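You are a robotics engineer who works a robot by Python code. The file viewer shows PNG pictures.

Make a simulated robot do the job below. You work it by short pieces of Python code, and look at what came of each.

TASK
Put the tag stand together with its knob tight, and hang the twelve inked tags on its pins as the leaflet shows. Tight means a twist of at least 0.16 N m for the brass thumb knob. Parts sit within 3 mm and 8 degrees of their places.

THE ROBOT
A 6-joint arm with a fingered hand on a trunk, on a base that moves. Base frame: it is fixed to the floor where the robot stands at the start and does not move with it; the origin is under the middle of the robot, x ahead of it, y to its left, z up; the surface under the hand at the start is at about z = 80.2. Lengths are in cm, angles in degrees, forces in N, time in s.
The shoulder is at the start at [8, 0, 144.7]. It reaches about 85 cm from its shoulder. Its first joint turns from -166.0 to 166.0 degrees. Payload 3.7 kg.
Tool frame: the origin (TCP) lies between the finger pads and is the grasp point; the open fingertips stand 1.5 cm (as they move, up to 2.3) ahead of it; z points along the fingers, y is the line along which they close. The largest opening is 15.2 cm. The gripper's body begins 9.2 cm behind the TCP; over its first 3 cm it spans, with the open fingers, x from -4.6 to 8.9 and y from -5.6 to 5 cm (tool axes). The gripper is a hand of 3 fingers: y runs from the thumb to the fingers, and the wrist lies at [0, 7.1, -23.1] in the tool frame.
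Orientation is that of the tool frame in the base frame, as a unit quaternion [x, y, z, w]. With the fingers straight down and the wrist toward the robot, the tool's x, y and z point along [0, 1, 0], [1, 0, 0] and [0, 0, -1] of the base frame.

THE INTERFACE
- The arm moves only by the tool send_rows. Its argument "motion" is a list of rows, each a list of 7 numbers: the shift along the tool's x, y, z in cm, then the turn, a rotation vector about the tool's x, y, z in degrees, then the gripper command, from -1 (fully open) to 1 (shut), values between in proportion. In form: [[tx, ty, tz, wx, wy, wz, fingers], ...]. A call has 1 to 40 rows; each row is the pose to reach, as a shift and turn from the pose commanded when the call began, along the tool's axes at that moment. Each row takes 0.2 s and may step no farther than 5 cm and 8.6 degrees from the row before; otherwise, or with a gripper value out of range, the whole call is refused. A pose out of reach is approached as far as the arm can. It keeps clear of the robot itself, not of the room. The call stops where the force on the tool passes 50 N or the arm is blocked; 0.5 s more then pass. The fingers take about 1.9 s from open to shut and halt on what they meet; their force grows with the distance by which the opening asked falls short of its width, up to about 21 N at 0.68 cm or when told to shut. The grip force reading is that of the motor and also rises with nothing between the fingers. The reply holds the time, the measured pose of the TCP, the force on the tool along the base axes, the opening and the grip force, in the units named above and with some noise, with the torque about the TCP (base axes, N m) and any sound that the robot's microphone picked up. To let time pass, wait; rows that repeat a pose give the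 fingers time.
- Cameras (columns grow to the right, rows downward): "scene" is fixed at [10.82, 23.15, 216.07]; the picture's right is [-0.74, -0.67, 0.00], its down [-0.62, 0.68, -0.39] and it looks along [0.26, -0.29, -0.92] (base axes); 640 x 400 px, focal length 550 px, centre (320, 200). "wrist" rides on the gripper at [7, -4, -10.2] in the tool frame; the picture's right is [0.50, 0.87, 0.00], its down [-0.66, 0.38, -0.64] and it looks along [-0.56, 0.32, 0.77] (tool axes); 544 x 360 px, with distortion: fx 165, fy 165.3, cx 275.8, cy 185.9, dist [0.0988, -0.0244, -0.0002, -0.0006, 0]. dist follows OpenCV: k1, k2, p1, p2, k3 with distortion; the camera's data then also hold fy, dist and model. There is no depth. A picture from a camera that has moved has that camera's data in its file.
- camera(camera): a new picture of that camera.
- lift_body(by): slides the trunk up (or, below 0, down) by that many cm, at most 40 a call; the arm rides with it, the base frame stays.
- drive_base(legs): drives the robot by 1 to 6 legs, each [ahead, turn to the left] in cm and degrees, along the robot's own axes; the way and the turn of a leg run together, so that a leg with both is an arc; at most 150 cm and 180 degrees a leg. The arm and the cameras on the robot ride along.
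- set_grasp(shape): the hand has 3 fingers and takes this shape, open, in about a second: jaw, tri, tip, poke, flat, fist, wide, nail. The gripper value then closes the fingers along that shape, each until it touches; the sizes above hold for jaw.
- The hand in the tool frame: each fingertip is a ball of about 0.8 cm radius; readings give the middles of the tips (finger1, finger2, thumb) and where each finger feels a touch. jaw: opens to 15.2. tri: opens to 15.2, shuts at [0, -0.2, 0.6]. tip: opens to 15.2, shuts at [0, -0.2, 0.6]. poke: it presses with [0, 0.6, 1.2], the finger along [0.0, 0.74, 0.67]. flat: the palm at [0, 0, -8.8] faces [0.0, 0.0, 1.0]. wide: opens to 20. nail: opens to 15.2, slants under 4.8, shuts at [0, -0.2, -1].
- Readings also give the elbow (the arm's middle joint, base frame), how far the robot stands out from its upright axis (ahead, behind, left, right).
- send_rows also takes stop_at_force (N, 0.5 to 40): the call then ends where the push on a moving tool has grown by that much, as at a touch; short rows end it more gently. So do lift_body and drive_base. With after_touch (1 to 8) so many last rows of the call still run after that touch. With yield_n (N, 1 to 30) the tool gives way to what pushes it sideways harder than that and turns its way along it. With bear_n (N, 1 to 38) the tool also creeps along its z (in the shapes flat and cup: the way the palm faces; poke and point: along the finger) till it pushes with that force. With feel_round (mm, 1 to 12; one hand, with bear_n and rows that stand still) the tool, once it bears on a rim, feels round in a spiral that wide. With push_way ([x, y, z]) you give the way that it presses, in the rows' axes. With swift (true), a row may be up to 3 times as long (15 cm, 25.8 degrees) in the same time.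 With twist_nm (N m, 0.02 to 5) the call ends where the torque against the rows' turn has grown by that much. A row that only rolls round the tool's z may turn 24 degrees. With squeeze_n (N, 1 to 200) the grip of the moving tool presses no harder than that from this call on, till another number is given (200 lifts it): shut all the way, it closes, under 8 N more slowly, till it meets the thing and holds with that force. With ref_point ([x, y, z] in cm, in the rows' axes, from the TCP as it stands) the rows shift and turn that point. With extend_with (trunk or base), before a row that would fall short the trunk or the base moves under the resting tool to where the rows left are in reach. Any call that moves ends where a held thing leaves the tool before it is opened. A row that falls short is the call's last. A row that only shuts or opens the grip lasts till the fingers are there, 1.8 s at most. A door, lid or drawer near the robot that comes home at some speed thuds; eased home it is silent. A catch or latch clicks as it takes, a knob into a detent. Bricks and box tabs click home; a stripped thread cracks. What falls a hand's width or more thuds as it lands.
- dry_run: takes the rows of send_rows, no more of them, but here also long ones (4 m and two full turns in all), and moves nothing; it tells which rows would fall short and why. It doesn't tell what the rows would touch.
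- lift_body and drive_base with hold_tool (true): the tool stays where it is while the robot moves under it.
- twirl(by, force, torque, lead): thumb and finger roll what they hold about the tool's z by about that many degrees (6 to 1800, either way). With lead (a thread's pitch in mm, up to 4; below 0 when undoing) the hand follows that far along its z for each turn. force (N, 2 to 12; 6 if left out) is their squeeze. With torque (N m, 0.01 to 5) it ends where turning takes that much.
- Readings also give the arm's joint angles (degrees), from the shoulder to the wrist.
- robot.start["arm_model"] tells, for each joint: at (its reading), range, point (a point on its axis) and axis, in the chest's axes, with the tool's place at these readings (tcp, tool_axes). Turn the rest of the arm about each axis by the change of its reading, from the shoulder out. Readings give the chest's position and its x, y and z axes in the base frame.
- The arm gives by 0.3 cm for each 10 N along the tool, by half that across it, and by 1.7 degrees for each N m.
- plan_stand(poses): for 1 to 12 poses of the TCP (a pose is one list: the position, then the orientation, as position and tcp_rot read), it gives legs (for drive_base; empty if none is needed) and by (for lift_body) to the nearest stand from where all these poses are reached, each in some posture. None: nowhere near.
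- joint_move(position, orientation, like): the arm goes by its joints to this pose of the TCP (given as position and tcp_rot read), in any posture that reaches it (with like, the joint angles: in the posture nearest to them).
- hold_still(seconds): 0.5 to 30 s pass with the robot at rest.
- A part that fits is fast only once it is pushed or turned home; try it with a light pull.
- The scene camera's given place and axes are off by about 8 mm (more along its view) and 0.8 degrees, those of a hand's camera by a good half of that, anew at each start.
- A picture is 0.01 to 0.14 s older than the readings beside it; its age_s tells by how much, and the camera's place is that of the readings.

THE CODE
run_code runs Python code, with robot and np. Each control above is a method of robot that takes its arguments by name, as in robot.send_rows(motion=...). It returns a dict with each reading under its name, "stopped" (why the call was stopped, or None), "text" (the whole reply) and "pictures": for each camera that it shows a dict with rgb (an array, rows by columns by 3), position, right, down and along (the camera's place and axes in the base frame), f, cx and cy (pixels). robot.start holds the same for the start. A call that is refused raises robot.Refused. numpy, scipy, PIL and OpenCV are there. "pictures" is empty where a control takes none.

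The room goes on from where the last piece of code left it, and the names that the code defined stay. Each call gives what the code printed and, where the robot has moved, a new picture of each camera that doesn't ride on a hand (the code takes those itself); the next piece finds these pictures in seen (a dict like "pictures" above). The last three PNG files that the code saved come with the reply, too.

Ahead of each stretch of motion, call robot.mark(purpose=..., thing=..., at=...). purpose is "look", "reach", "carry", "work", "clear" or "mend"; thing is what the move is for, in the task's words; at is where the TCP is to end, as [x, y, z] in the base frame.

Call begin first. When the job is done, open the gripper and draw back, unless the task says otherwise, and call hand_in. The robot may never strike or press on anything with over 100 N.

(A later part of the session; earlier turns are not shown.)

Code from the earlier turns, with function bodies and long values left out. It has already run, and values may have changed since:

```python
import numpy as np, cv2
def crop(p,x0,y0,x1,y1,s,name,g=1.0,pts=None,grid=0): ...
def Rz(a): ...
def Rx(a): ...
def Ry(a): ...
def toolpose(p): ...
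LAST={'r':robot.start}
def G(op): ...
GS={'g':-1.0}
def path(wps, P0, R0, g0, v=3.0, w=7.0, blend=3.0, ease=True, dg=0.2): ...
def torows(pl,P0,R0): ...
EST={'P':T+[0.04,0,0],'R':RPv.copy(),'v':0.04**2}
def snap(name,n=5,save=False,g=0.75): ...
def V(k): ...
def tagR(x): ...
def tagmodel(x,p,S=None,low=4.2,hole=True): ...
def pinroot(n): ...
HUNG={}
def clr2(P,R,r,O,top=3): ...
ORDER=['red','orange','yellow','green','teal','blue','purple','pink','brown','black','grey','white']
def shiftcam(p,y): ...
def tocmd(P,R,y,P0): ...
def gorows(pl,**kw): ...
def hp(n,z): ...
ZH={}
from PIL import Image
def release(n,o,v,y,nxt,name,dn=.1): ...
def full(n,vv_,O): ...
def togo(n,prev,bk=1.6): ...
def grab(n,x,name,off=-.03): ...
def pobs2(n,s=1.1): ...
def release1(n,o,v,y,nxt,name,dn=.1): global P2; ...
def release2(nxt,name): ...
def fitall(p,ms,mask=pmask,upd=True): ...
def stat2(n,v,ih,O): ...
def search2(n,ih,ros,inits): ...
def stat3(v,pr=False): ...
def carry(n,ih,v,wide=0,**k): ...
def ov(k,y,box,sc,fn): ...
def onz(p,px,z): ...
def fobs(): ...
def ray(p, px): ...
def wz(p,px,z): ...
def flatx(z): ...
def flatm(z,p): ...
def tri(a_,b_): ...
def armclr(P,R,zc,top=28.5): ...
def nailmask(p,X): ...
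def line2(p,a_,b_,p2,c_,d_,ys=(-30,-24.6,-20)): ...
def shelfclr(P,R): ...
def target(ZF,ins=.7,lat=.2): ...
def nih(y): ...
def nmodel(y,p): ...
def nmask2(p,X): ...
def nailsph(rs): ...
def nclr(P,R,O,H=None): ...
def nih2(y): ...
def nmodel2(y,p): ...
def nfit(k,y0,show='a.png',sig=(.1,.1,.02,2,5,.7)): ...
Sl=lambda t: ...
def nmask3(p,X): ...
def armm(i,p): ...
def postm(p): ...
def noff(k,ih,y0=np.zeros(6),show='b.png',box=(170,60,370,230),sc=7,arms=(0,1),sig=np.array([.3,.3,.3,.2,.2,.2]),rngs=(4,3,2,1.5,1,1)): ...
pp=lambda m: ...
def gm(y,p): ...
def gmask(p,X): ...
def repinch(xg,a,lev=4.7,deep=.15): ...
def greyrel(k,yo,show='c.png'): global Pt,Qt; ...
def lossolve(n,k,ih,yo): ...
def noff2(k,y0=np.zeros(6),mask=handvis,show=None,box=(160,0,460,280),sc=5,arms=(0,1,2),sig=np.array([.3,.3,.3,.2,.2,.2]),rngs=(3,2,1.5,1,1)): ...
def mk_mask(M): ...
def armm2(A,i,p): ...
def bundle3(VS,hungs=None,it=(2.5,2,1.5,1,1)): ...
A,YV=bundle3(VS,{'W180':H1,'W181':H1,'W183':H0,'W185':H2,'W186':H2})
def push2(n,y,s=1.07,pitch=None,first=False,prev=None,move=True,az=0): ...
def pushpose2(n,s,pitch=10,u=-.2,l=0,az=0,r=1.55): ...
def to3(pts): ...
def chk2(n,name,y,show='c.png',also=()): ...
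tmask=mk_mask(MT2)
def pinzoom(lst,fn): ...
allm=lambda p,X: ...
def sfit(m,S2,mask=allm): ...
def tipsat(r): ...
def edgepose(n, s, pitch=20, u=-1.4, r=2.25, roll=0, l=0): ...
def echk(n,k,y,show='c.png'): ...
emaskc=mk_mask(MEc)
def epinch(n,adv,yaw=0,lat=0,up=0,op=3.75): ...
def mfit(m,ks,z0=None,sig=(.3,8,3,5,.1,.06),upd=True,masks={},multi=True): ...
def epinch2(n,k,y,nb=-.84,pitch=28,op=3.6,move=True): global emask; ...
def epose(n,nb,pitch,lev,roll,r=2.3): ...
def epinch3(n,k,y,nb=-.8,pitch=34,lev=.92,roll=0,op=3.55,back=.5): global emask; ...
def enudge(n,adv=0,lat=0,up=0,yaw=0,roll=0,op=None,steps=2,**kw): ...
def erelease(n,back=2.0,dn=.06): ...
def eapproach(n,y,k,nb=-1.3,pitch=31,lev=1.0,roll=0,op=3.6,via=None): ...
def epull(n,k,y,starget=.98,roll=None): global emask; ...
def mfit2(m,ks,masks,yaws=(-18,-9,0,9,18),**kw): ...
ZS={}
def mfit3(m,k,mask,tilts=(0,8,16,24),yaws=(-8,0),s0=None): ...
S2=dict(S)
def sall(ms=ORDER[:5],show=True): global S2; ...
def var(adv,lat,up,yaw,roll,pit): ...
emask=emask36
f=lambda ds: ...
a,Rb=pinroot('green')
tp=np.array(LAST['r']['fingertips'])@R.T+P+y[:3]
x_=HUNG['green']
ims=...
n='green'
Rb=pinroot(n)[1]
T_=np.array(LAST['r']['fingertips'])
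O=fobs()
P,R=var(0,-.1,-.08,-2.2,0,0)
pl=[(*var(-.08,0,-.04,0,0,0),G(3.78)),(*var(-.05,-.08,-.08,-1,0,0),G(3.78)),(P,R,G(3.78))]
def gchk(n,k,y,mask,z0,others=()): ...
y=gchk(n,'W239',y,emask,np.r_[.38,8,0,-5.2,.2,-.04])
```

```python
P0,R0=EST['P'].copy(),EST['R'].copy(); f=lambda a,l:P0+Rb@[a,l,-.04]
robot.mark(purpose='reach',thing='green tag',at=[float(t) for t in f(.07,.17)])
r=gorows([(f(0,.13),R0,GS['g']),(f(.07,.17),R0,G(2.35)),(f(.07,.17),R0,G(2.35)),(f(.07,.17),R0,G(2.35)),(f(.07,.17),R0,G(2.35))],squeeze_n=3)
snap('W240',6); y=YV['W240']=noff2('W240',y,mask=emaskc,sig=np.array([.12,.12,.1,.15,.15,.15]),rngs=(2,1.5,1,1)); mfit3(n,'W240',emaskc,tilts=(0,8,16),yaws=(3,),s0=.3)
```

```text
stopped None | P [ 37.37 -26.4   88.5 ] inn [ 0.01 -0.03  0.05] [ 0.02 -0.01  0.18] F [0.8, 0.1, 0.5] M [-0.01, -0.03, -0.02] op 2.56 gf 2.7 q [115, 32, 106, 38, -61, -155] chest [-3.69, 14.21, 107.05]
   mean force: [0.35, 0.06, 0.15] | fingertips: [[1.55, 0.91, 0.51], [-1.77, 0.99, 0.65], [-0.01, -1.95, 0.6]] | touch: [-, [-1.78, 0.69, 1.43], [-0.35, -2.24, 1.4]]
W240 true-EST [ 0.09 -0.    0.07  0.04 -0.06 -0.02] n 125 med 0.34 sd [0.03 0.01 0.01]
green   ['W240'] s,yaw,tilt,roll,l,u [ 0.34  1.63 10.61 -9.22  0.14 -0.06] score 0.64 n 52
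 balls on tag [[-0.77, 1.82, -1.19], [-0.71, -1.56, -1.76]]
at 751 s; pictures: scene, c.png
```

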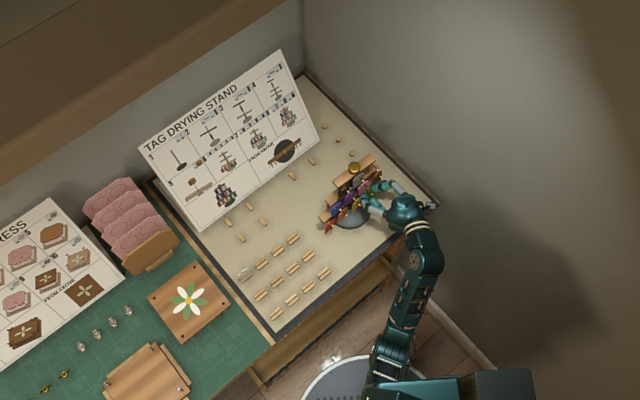

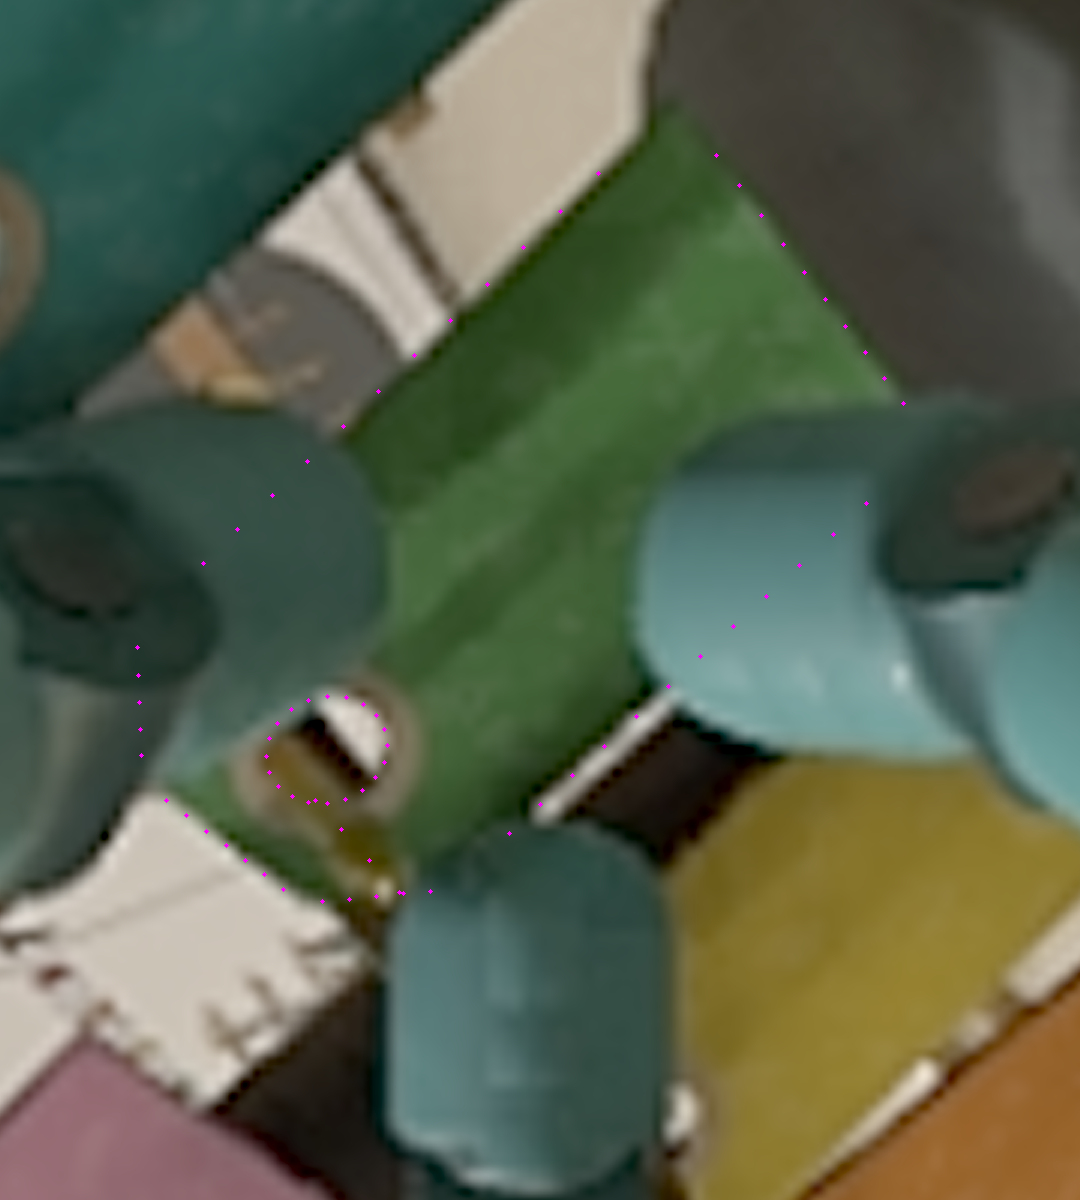

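```python
z=ZH[n].copy(); a,Rb=pinroot(n); P0=EST['P'].copy(); R0=EST['R'].copy(); top_=a+Rb@[-z[0],z[4],.16+z[5]]-y[:3]; pl=[]; D=1.14-z[0]
for t,up in [(.05,.08),(.25,.13),(.5,.13),(.75,.13),(.95,.11),(1,.03)]:
    Q=Rb@Rz(-z[1]*t*.8)@Ry(-z[2]*t*.75)@Rx(3.5*t)@Rb.T; pl.append((top_+Q@(P0-top_)+Rb@[-D*t,0,up],Q@R0,GS['g']))
print([clr2(P+y[:3],R,2.1,O,2) for P,R,g in pl]); t=robot.dry_run(motion=torows(pl,P0,R0))['text']
if 'every row is in reach' in t:
    robot.mark(purpose='work',thing='green tag',at=[float(t) for t in pl[-1][0]]); gorows(pl); snap('W241',6)
    y=YV['W241']=noff2('W241',y,mask=emaskc,sig=np.array([.12,.12,.1,.15,.15,.15]),rngs=(2,1.5,1,1)); mfit3(n,'W241',emaskc,tilts=(0,6),yaws=(0,),s0=1.1)
    mfit2('teal',['W241'],{'W241':emaskc},yaws=(-34,-26)); sall()
    P,R=toolpose(V('W241')['raw']); tp=np.array(LAST['r']['fingertips'])@R.T+P+y[:3]; print(np.round(((tp-a)@Rb)*[-1,1,1],2))
```

```text
[[(-0.01, 'yellow/f2'), (0.33, 'pins/thumb')], [(0.09, 'yellow/f2'), (0.37, 'pins/thumb')], [(0.22, 'yellow/f2'), (0.32, 'pins/thumb')], [(0.31, 'pins/thumb'), (0.34, 'yellow/f2')], [(0.33, 'pins/thumb'), (0.44, 'yellow/f2')], [(0.3, 'pins/thumb'), (0.45, 'yellow/f2')]]
stopped None | P [ 36.81 -26.21  88.26] inn [ 0.07 -0.03 -0.01] [0.1  0.13 0.05] F [0.3, -0.3, 0.6] M [-0.02, -0.04, 0.0] op 2.56 gf 3.1 q [117, 28, 106, 43, -54, -154] chest [-3.7, 14.22, 107.05]
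   fingertips: [[1.55, 0.91, 0.51], [-1.77, 0.99, 0.65], [-0.01, -1.95, 0.6]] | touch: [-, [-1.81, 0.7, 1.4], [-0.41, -2.19, 1.34]]
W241 true-EST [ 0.06  0.01  0.07 -0.07  0.12 -0.08] n 133 med 0.32 sd [0.04 0.01 0.01]
green   ['W241'] s,yaw,tilt,roll,l,u [ 1.18  2.26  7.44 -6.34  0.06 -0.02] score 0.57 n 52
 balls on tag [[-0.62, 1.93, -1.23], [-0.61, -1.45, -1.82]]
teal    ['W241'] s,yaw,tilt,roll,l,u [  1.21 -32.46  -1.04  -3.24   0.11  -0.02] score 0.63 n 65
red fit [ 1.099  1.494  0.157  4.491 -0.169 -0.049] n [50] med 0.08 inl 0.86
orange fit [ 0.818  5.664  0.038  3.696 -0.118 -0.051] n [49] med 0.09 inl 0.94
yellow fit [ 1.065  4.733  0.775 -5.917  0.147 -0.044] n [50] med 0.18 inl 0.88
green fit [ 0.976  0.976  0.487 -5.79   0.23  -0.051] n [44] med 0.22 inl 0.7
teal fit [  1.005 -40.18   -0.501  -2.721   0.136  -0.054] n [38] med 0.25 inl 0.71
[[ 3.09  0.23 -3.29]
 [ 1.98  1.87 -0.62]
 [ 1.87 -1.54 -0.84]]
at 753 s; pictures: scene, c.png, s.png
```

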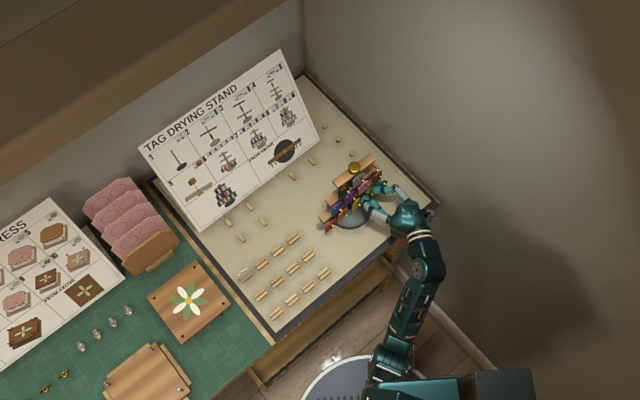

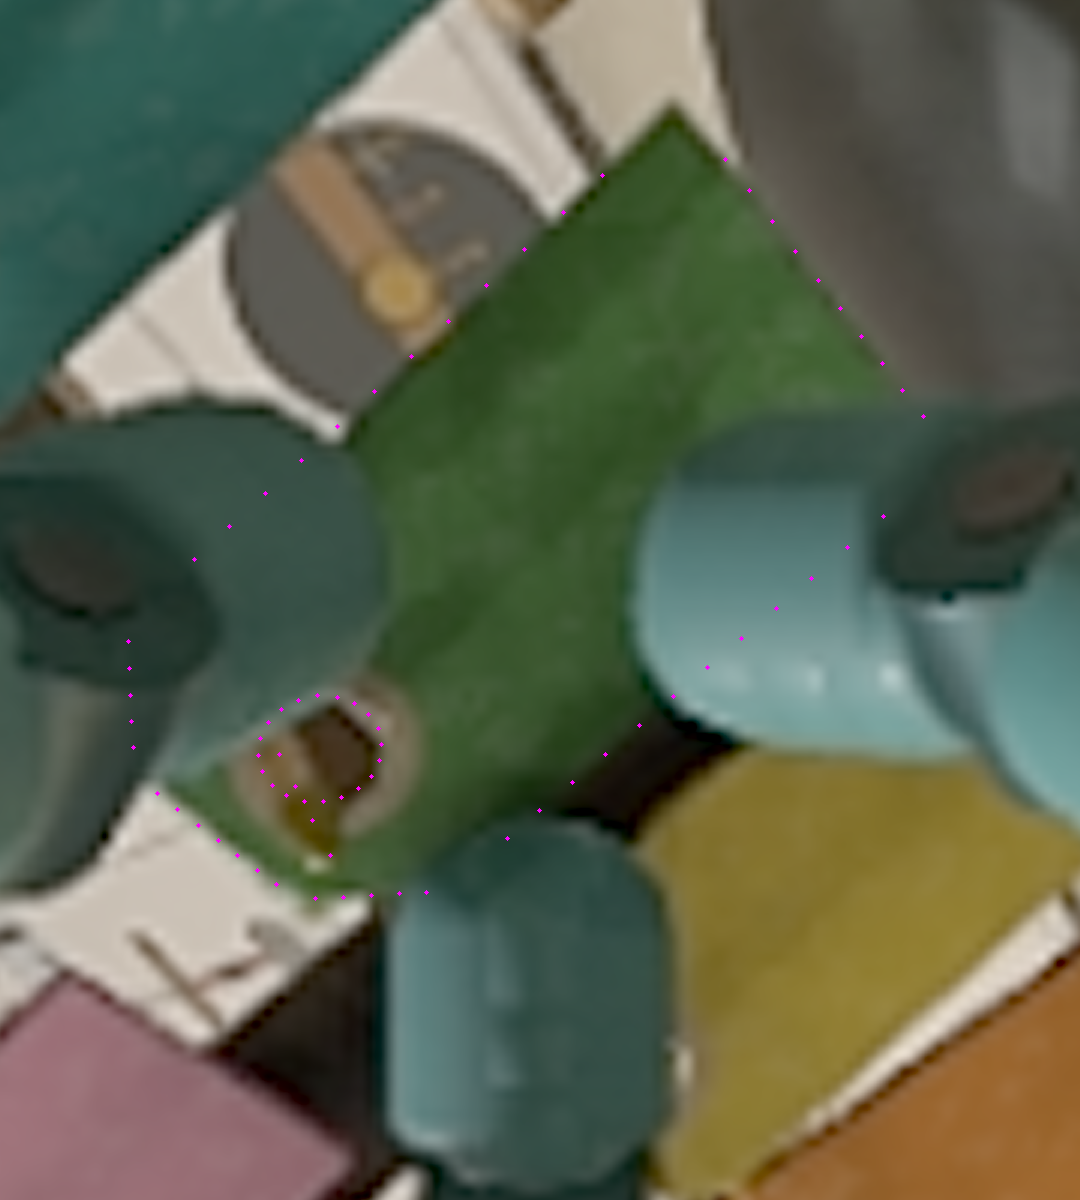

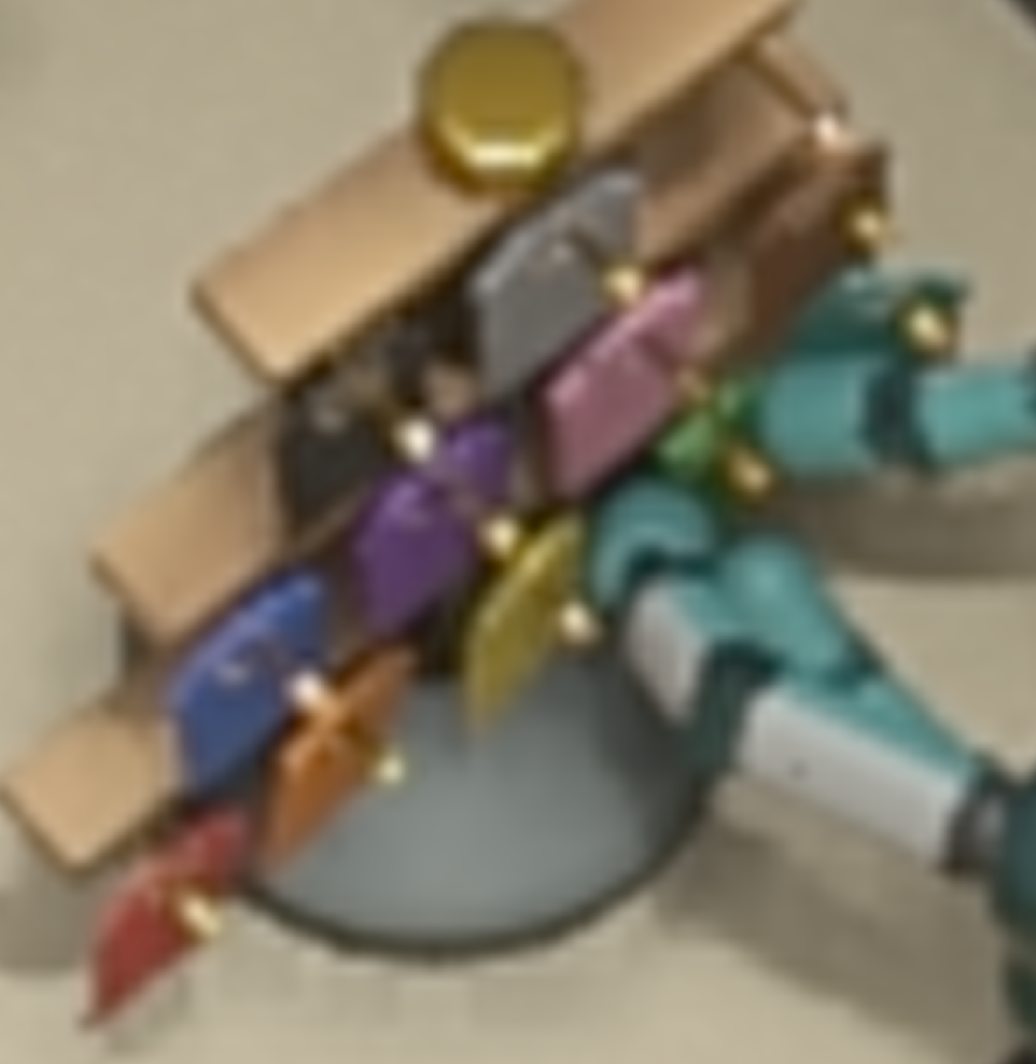

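```python
P0=EST['P'].copy(); R0=EST['R'].copy(); g=GS['g']; Pe=P0+Rb@[-.06,0,0]
ZH['teal']=np.array([1.08,-33,0,-3.5,.13,-.04]); HUNG['teal']=hp('teal',ZH['teal'])
pl=[(Pe+Rb@[0,0,-.06],R0,g),(Pe+Rb@[-.03,.03,-.04],R0,G(3.35)),(Pe+Rb@[-.08,.03,-.02],R0,G(3.35)),(Pe+Rb@[-.28,.03,.05],R0,G(3.35)),(Pe+Rb@[-.7,.05,.15],R0,G(3.35)),(Pe+Rb@[-1.4,.05,.25],R0,G(3.35)),(Pe+Rb@[-2.3,0,.3],R0,G(3.2))]
print([clr2(P+y[:3],R,2.45,O,2) for P,R,g in pl]); t=robot.dry_run(motion=torows(pl,P0,R0))['text']
if 'every row is in reach' in t:
    robot.mark(purpose='clear',thing='green tag',at=[float(t) for t in pl[-1][0]]); gorows(pl); snap('W242',6)
    ZH[n]=np.array([1.1,0,0,-5.6,.2,-.04]); ZH['yellow']=ZS['yellow'].copy()
    for m in HUNG: HUNG[m]=hp(m,ZH[m])
    y=YV['W242']=noff2('W242',y,mask=emask,sig=np.array([.12,.12,.1,.15,.15,.15]),rngs=(2,1.5,1,1)); sall()
    for m in ['teal','green','yellow','orange']: mfit(m,['W242'],z0=ZS[m],masks={'W242':emask},multi=False,sig=(.3,8,.7,1.5,.04,.03))
    p=shiftcam(V('W242'),y); crop(p,170,60,380,270,5,'c.png',g=.65,pts=np.vstack([tagmodel(HUNG[m],p,low=5.75)[0] for m in ORDER[:5]]))
```

```text
[[(0.1, 'pins/thumb'), (0.26, 'yellow/f2')], [(0.15, 'pins/thumb'), (0.27, 'yellow/f2')], [(0.18, 'pins/thumb'), (0.31, 'yellow/f2')], [(0.34, 'pins/thumb'), (0.48, 'yellow/f2')], [(0.68, 'pins/thumb'), (0.85, 'yellow/f2')], [(1.2, 'pins/thumb'), (1.51, 'yellow/f2')], [(1.75, 'pins/thumb'), (2.39, 'yellow/f2')]]
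stopped None | P [ 34.48 -25.84  88.61] inn [0.01 0.18 0.14] [-0.31 -0.16  0.06] F [-0.8, 0.1, -0.4] M [0.01, -0.02, 0.05] op 3.23 gf 0.0 q [120, 26, 109, 46, -56, -154] chest [-3.69, 14.21, 107.05]
   fingertips: [[2.12, 1.22, 0.59], [-2.09, 1.21, 0.65], [0.06, -2.39, 0.6]]
W242 true-EST [-0.01  0.18  0.06 -0.27  0.1  -0.02] n 160 med 0.35 sd [0.04 0.02 0.02]
red fit [ 1.1    1.65   0.115  4.556 -0.168 -0.049] n [50] med 0.08 inl 0.84
orange fit [ 0.816  5.015  0.049  3.566 -0.126 -0.05 ] n [49] med 0.08 inl 0.92
yellow fit [ 1.033  9.643  0.559 -5.571  0.216 -0.051] n [50] med 0.08 inl 0.96
green fit [ 1.102  3.317  0.372 -5.178  0.209 -0.052] n [51] med 0.11 inl 0.9
teal fit [  1.064 -31.499  -0.264  -3.263   0.157  -0.056] n [42] med 0.14 inl 0.76
teal    ['W242'] s,yaw,tilt,roll,l,u [  1.21 -33.78   0.38  -3.26   0.11  -0.  ] score 0.59 n 71
green   ['W242'] s,yaw,tilt,roll,l,u [ 1.34  2.71  0.48 -6.3   0.18 -0.06] score 0.63 n 46
yellow  ['W242'] s,yaw,tilt,roll,l,u [ 1.16  8.86  0.78 -4.94  0.21 -0.  ] score 0.70 n 24
orange  ['W242'] s,yaw,tilt,roll,l,u [ 0.78  5.28  0.67  4.15 -0.15 -0.07] score 0.55 n 59
at 755 s; pictures: scene, s.png, c.png
```

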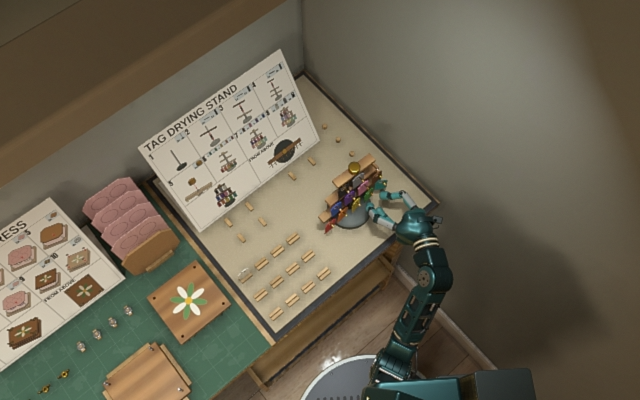

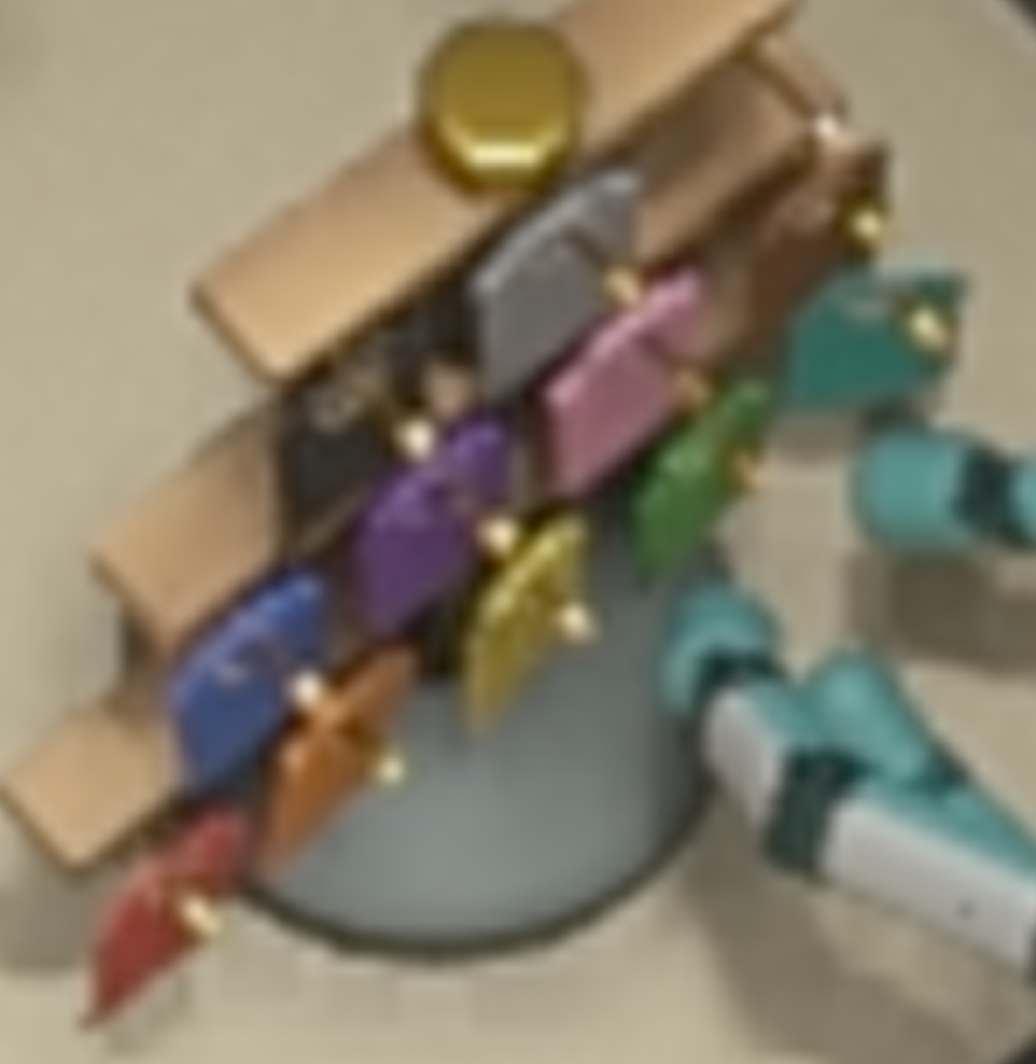

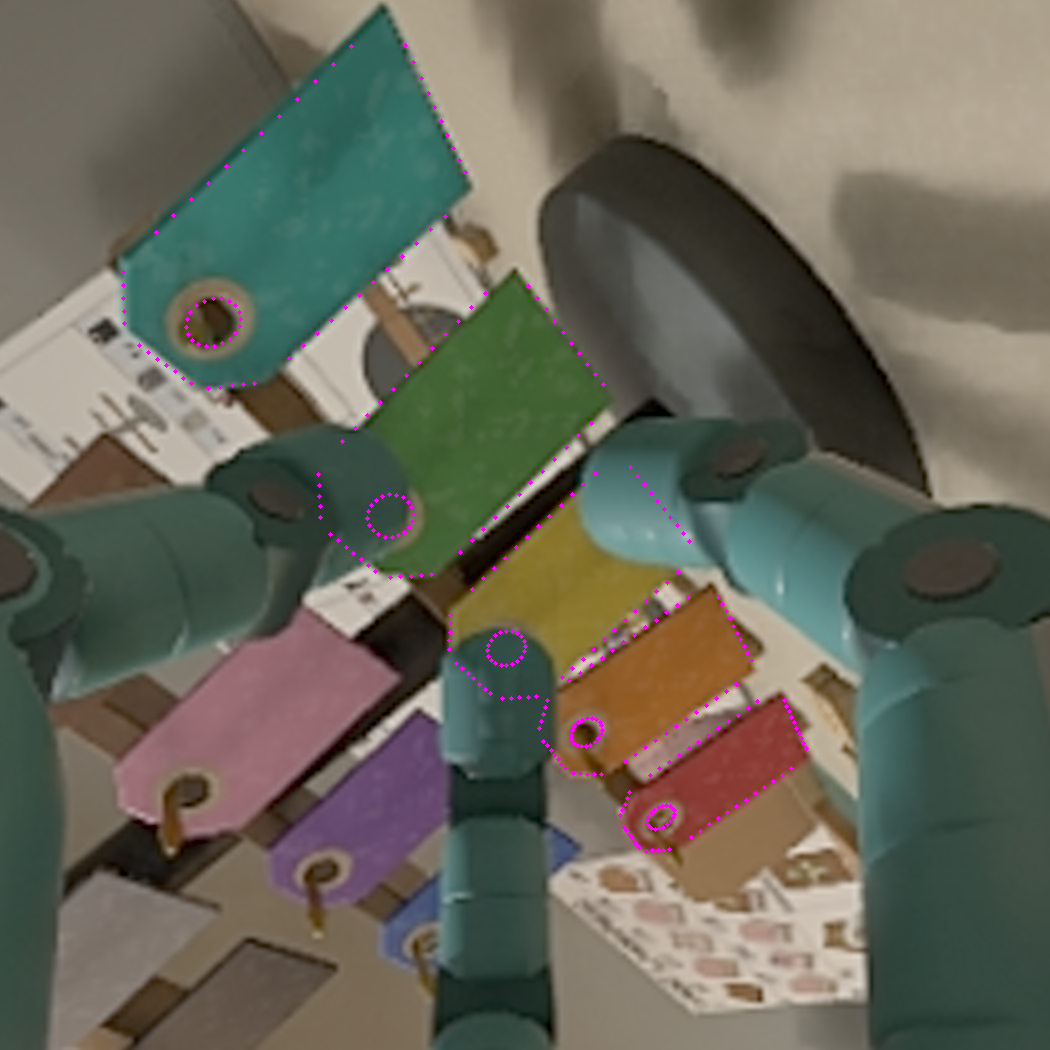

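```python
ZH['teal']=np.array([1.12,-32,0,-3.3,.14,-.04]); ZH['green']=np.array([1.17,3,0,-5.6,.2,-.04]); ZH['yellow']=np.array([1.08,9,0,-5.4,.2,-.04]); ZH['orange']=np.array([.8,5,0,3.7,-.13,-.04])
for m in HUNG: HUNG[m]=hp(m,ZH[m])
n='teal'; TIPS=np.array([[1.42,.8,.62],[-1.42,.8,.6],[0,-1.62,.6]]); y1=np.array([.07,.04,.04,0,.03,-.04]); P0,R0=EST['P'].copy(),EST['R'].copy(); O=fobs(); O.pop(n)
f=lambda s:(*tocmd(*pushpose2(n,s,14,l=.1),y1,P0),G(1.55))
pl=path([f(3.5),f(2.4),f(1.62)],P0,R0,GS['g'],[1.4,.7,.17],7,1.2,True,.2)
ms=[clr2(P+y1[:3],R,.8+(1-g)*3.8 if g<G(1.6) else 1.55,O,1)[0] for P,R,g in pl]; t=robot.dry_run(motion=torows(pl,P0,R0))['text']; print(ms,t)
def fchk(n,k,y,z0,also=()):
    snap(k,6); y=YV[k]=noff2(k,y,mask=tmask,sig=np.array([.12,.12,.1,.15,.15,.15]),rngs=(2,1.5,1,1)); a,Rb=pinroot(n); P,R=toolpose(V(k)['raw']); tp=np.array(LAST['r']['fingertips'])@R.T+P+y[:3]; print(' tips s,l,u',np.round(((tp-a)@Rb)*[-1,1,1]-[.875,0,0],2).tolist())
    mfit(n,[k],z0=z0,masks={k:tmask},multi=False,sig=(.2,8,.7,1.5,.04,.03))
    for m in also: mfit(m,[k],masks={k:tmask},multi=False,upd=False,sig=(.3,8,.7,1.5,.04,.03))
    p=shiftcam(V(k),y); crop(p,215,95,345,225,8,'c.png',g=.55,pts=np.vstack([tagmodel(HUNG[m],p,low=5.75)[0] for m in (n,*also)])); return y
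if min(ms)[0]>.1 and 'every row is in reach' in t:
    robot.mark(purpose='mend',thing='teal tag',at=[float(t) for t in pl[-1][0]]); gorows(pl); y=fchk(n,'W243',y1,np.r_[1.05,-12,0,-4,.15,-.04],['green']); sall()
```

```text
[(1.66, 'pins/f2'), (1.08, 'pins/f2'), (1.04, 'pins/thumb'), (1.25, 'pins/thumb'), (0.91, 'pins/thumb'), (0.61, 'pins/thumb'), (0.52, 'pins/thumb'), (0.46, 'pins/thumb'), (0.41, 'pins/thumb'), (0.37, 'pins/thumb'), (0.37, 'pins/thumb')] every row is in reach
fingertips at the last pose, as now bent (base frame): [[35.8, -30.5, 86.4], [36.9, -28.6, 89.9], [36.4, -32.7, 89.9]]
stopped None | P [ 35.77 -30.55  88.9 ] inn [-0.14  0.03  0.04] [-0.04 -0.01 -0.07] F [0.3, 0.5, 0.0] M [-0.03, 0.01, 0.02] op 1.48 gf 0.0 q [119, 29, 97, 55, -41, -164] chest [-3.69, 14.21, 107.05]
   fingertips: [[1.31, 0.78, 0.58], [-1.37, 0.71, 0.61], [0.03, -1.62, 0.62]]
W243 true-EST [ 0.02  0.08  0.05 -0.08  0.03 -0.07] n 145 med 0.36 sd [0.04 0.02 0.02]
 tips s,l,u [[2.32, 0.16, -2.44], [1.72, 1.44, -0.16], [1.72, -1.28, -0.21]]
teal    ['W243'] s,yaw,tilt,roll,l,u [  1.29 -15.33  -0.39  -5.1    0.16  -0.03] score 0.73 n 28
green   ['W243'] s,yaw,tilt,roll,l,u [ 1.32  2.95  0.22 -5.68  0.19  0.01] score 0.79 n 21
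red fit [ 1.116  2.324 -0.038  4.726 -0.167 -0.049] n [50] med 0.11 inl 0.82
orange fit [ 0.807  5.087  0.166  3.758 -0.123 -0.051] n [48] med 0.1 inl 0.98
yellow fit [ 1.034  9.013  0.81  -5.26   0.193 -0.05 ] n [50] med 0.06 inl 0.94
green fit [ 1.09   2.926  0.49  -5.128  0.208 -0.052] n [51] med 0.14 inl 0.84
teal fit [ 1.504 -0.315 -0.678 -4.434  0.196 -0.053] n [50] med 0.22 inl 0.68
at 757 s; pictures: scene, c.png, s.png
```

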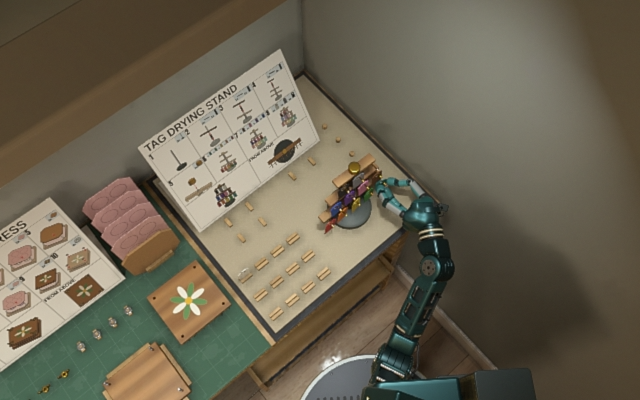

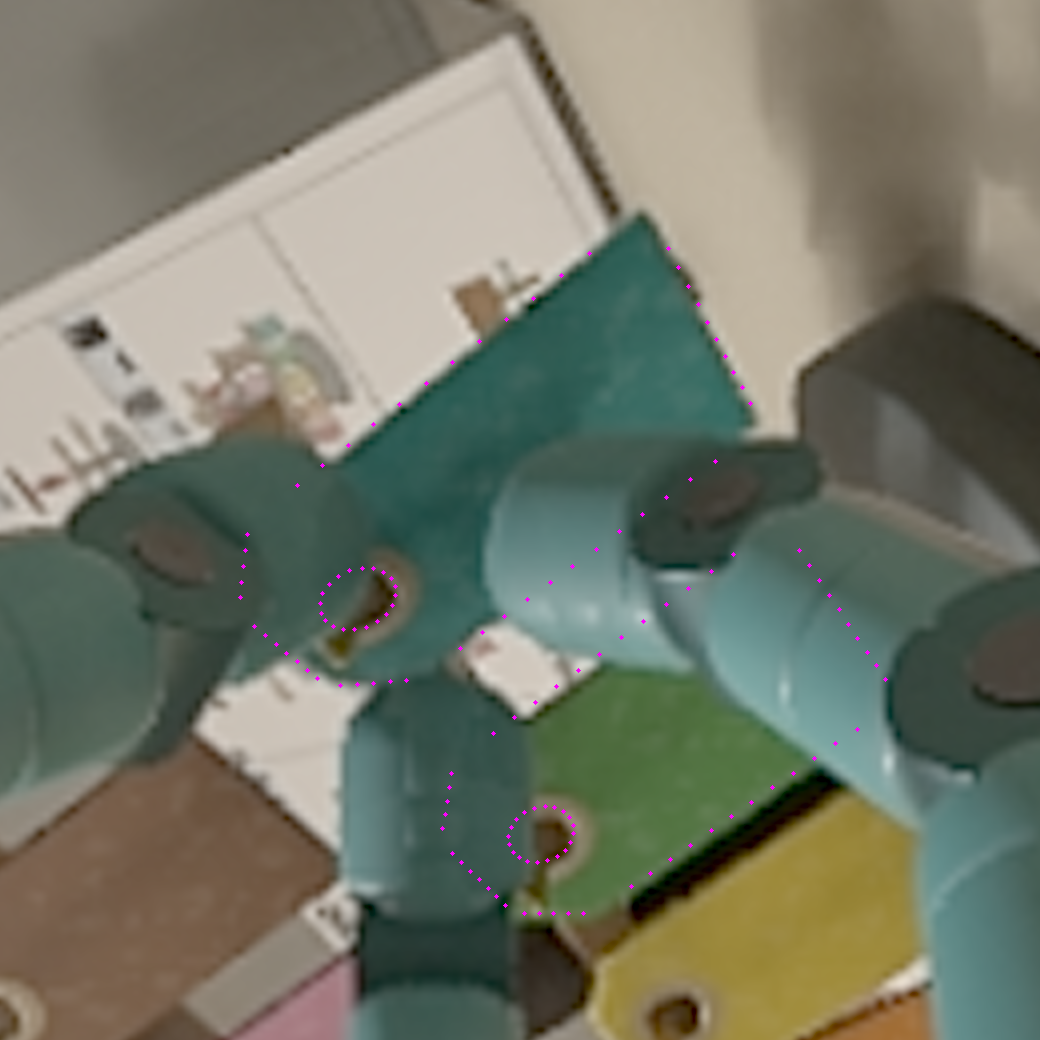

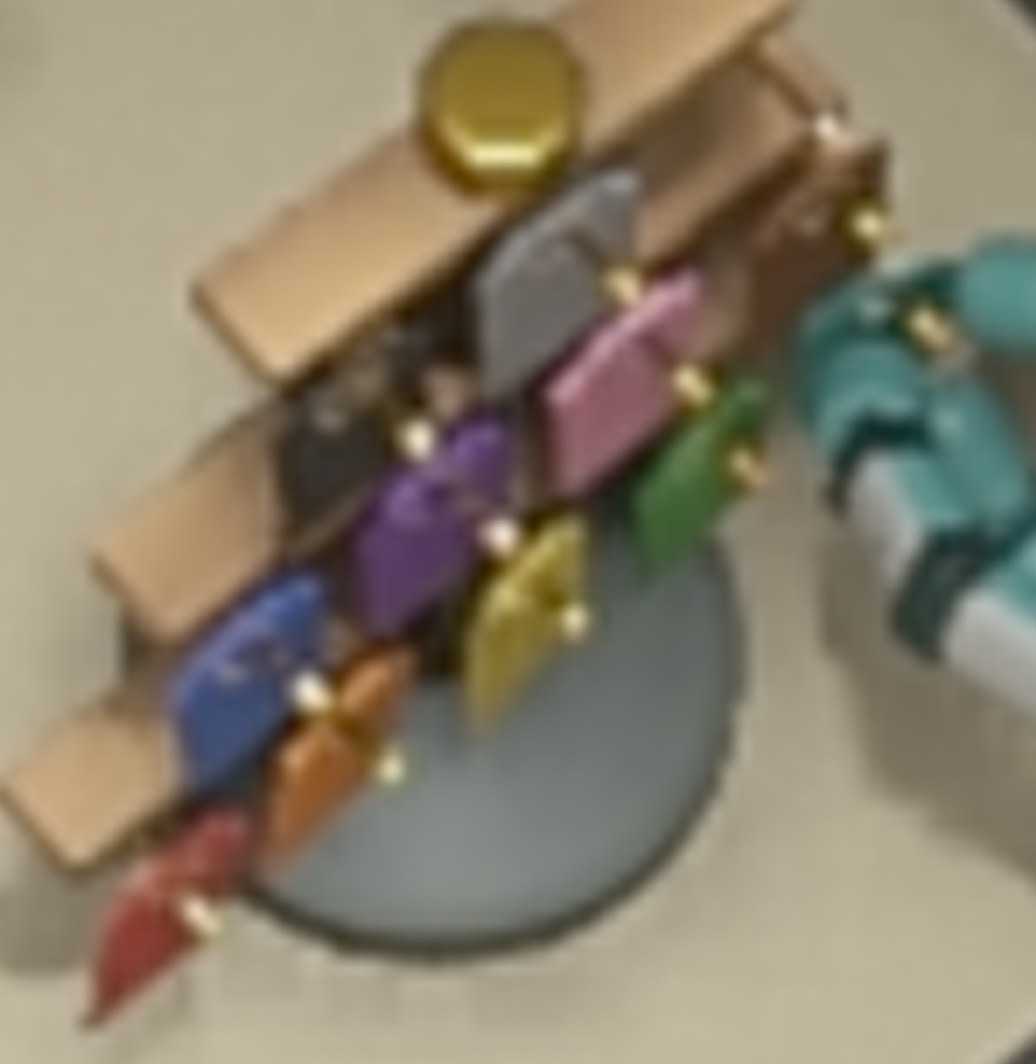

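```python
TIPS=np.array(LAST['r']['fingertips']); Rb=pinroot(n)[1]; robot.mark(purpose='mend',thing='teal tag',at=[float(t) for t in EST['P']+Rb[:,0]*.42])
enudge(n,adv=.42,steps=3); y=fchk(n,'W244',y,np.r_[1.05,-2,0,-5,.17,-.04],['green']); sall()
```

```text
stopped None | P [ 36.16 -30.62  88.9 ] inn [-0.07 -0.05 -0.01] [-0.02  0.08 -0.02] F [0.6, -0.4, -0.5] M [0.01, 0.02, 0.03] op 1.48 gf 0.0 q [119, 29, 96, 54, -41, -164] chest [-3.69, 14.21, 107.05]
   fingertips: [[1.31, 0.78, 0.58], [-1.37, 0.71, 0.61], [0.03, -1.62, 0.62]]
W244 true-EST [ 0.04  0.09  0.01 -0.08  0.04 -0.2 ] n 145 med 0.3 sd [0.04 0.02 0.02]
 tips s,l,u [[1.9, 0.15, -2.48], [1.3, 1.43, -0.21], [1.3, -1.29, -0.25]]
teal    ['W244'] s,yaw,tilt,roll,l,u [ 1.19 -9.06  0.14 -6.42  0.15 -0.04] score 0.59 n 30
green   ['W244'] s,yaw,tilt,roll,l,u [ 1.23  3.11  0.23 -4.94  0.19  0.  ] score 0.78 n 23
red fit [ 1.147  3.881 -0.306  4.988 -0.158 -0.05 ] n [47] med 0.14 inl 0.66
orange fit [ 0.833  4.291  0.214  3.612 -0.129 -0.05 ] n [49] med 0.09 inl 0.94
yellow fit [ 1.027  8.989  0.745 -5.273  0.197 -0.051] n [50] med 0.06 inl 0.96
green fit [ 1.045  2.811  0.236 -5.356  0.204 -0.051] n [50] med 0.08 inl 0.94
teal fit [ 1.169 -2.214 -0.652 -5.917  0.254 -0.055] n [50] med 0.25 inl 0.7
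at 758 s; pictures: scene, c.png, s.png
```

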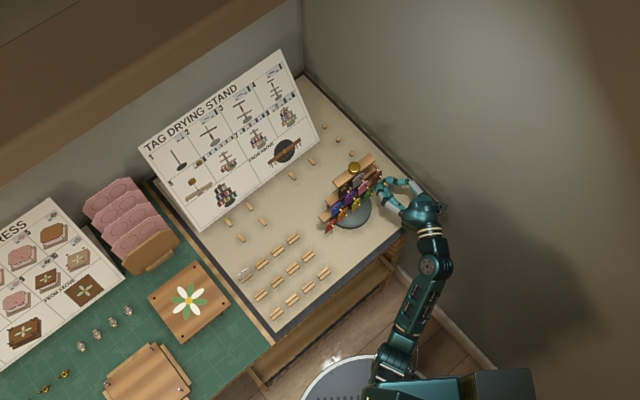

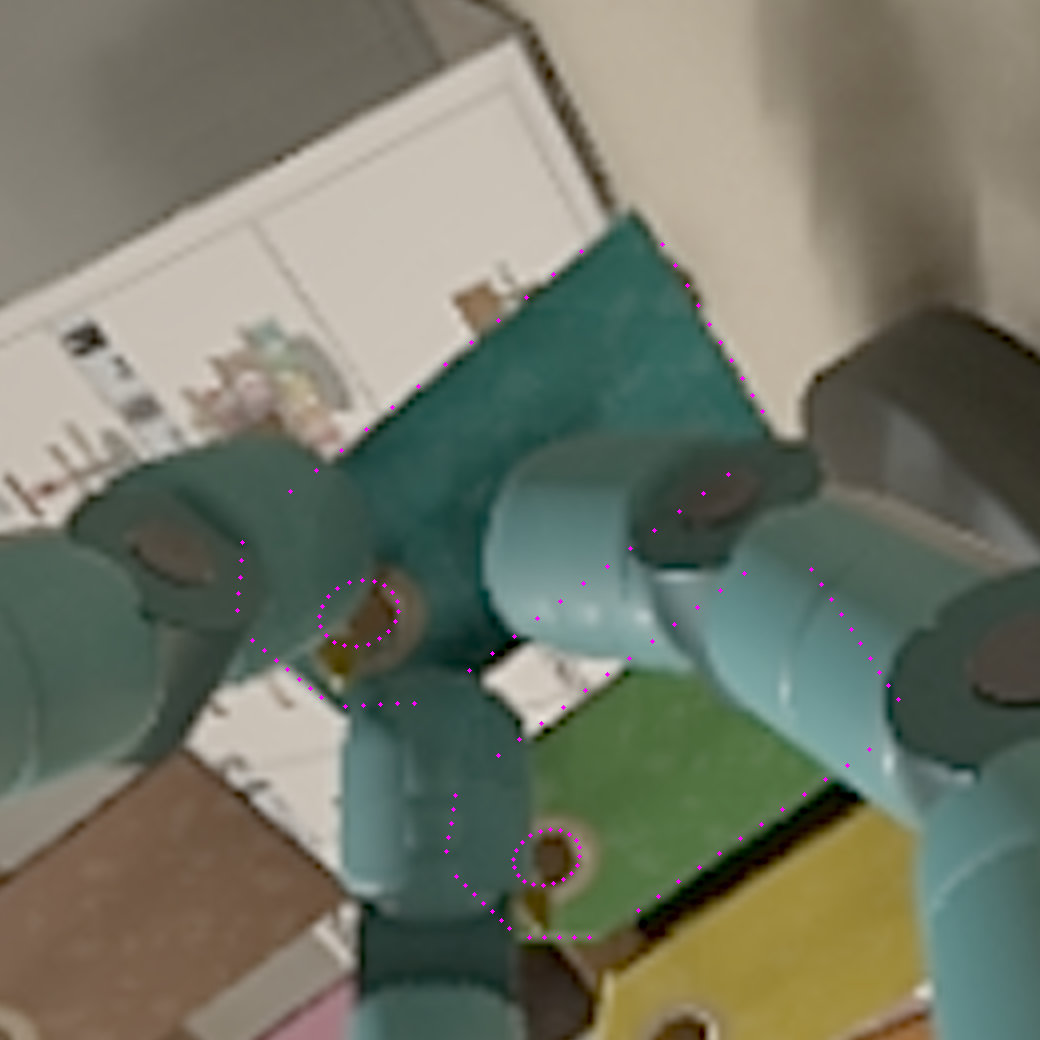

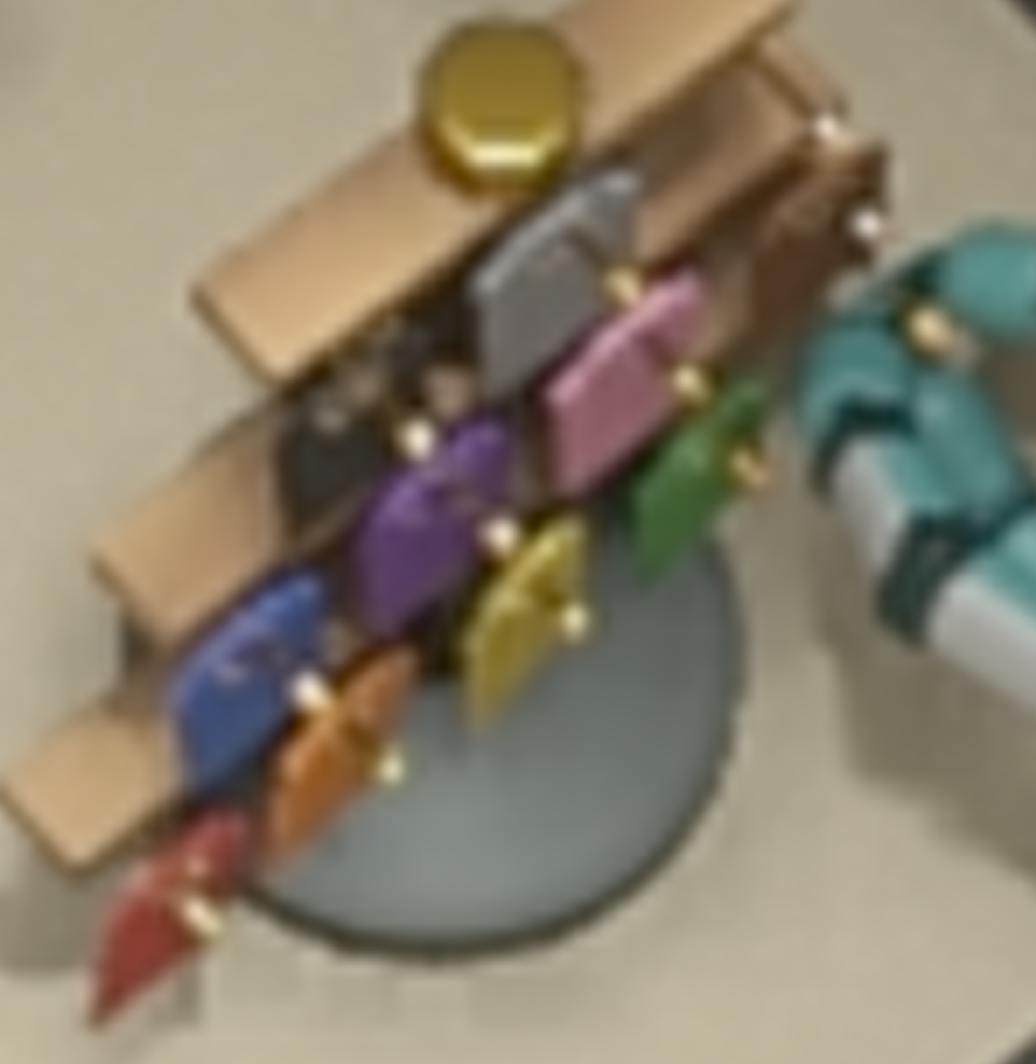

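```python
p=shiftcam(V('W244'),y); ims=[]
for s0,yw in ((1.0,-1),(1.08,-5),(1.19,-9)):
    z=mfit(n,['W244'],z0=np.r_[s0,yw,0,-5.5,.19,-.04],masks={'W244':tmask},multi=False,upd=False,sig=(.02,.5,.7,1.5,.04,.03))
    ims.append(crop(p,245,112,320,192,7,None,g=.45,pts=tagmodel(hp(n,z),p,low=5.75)[0]))
Image.fromarray(np.hstack(ims)).save('c.png')
ims=[crop(S2,370,170,392,194,22,None,g=.6,pts=tagmodel(hp(n,np.r_[s0,yw,0,-5.5,.19,-.04]),S2,low=5.75,hole=False)[0]) for s0,yw in ((1.0,-1),(1.08,-5),(1.19,-9))]
Image.fromarray(np.hstack(ims)).save('s.png')
```

```text
teal    ['W244'] s,yaw,tilt,roll,l,u [ 1.02 -1.12  0.72 -5.35  0.25 -0.07] score 0.49 n 30
teal    ['W244'] s,yaw,tilt,roll,l,u [ 1.09 -5.1   0.49 -6.02  0.22 -0.06] score 0.50 n 30
teal    ['W244'] s,yaw,tilt,roll,l,u [ 1.19 -9.01  0.16 -6.64  0.16 -0.04] score 0.59 n 30
at 758 s; pictures: c.png, s.png
```

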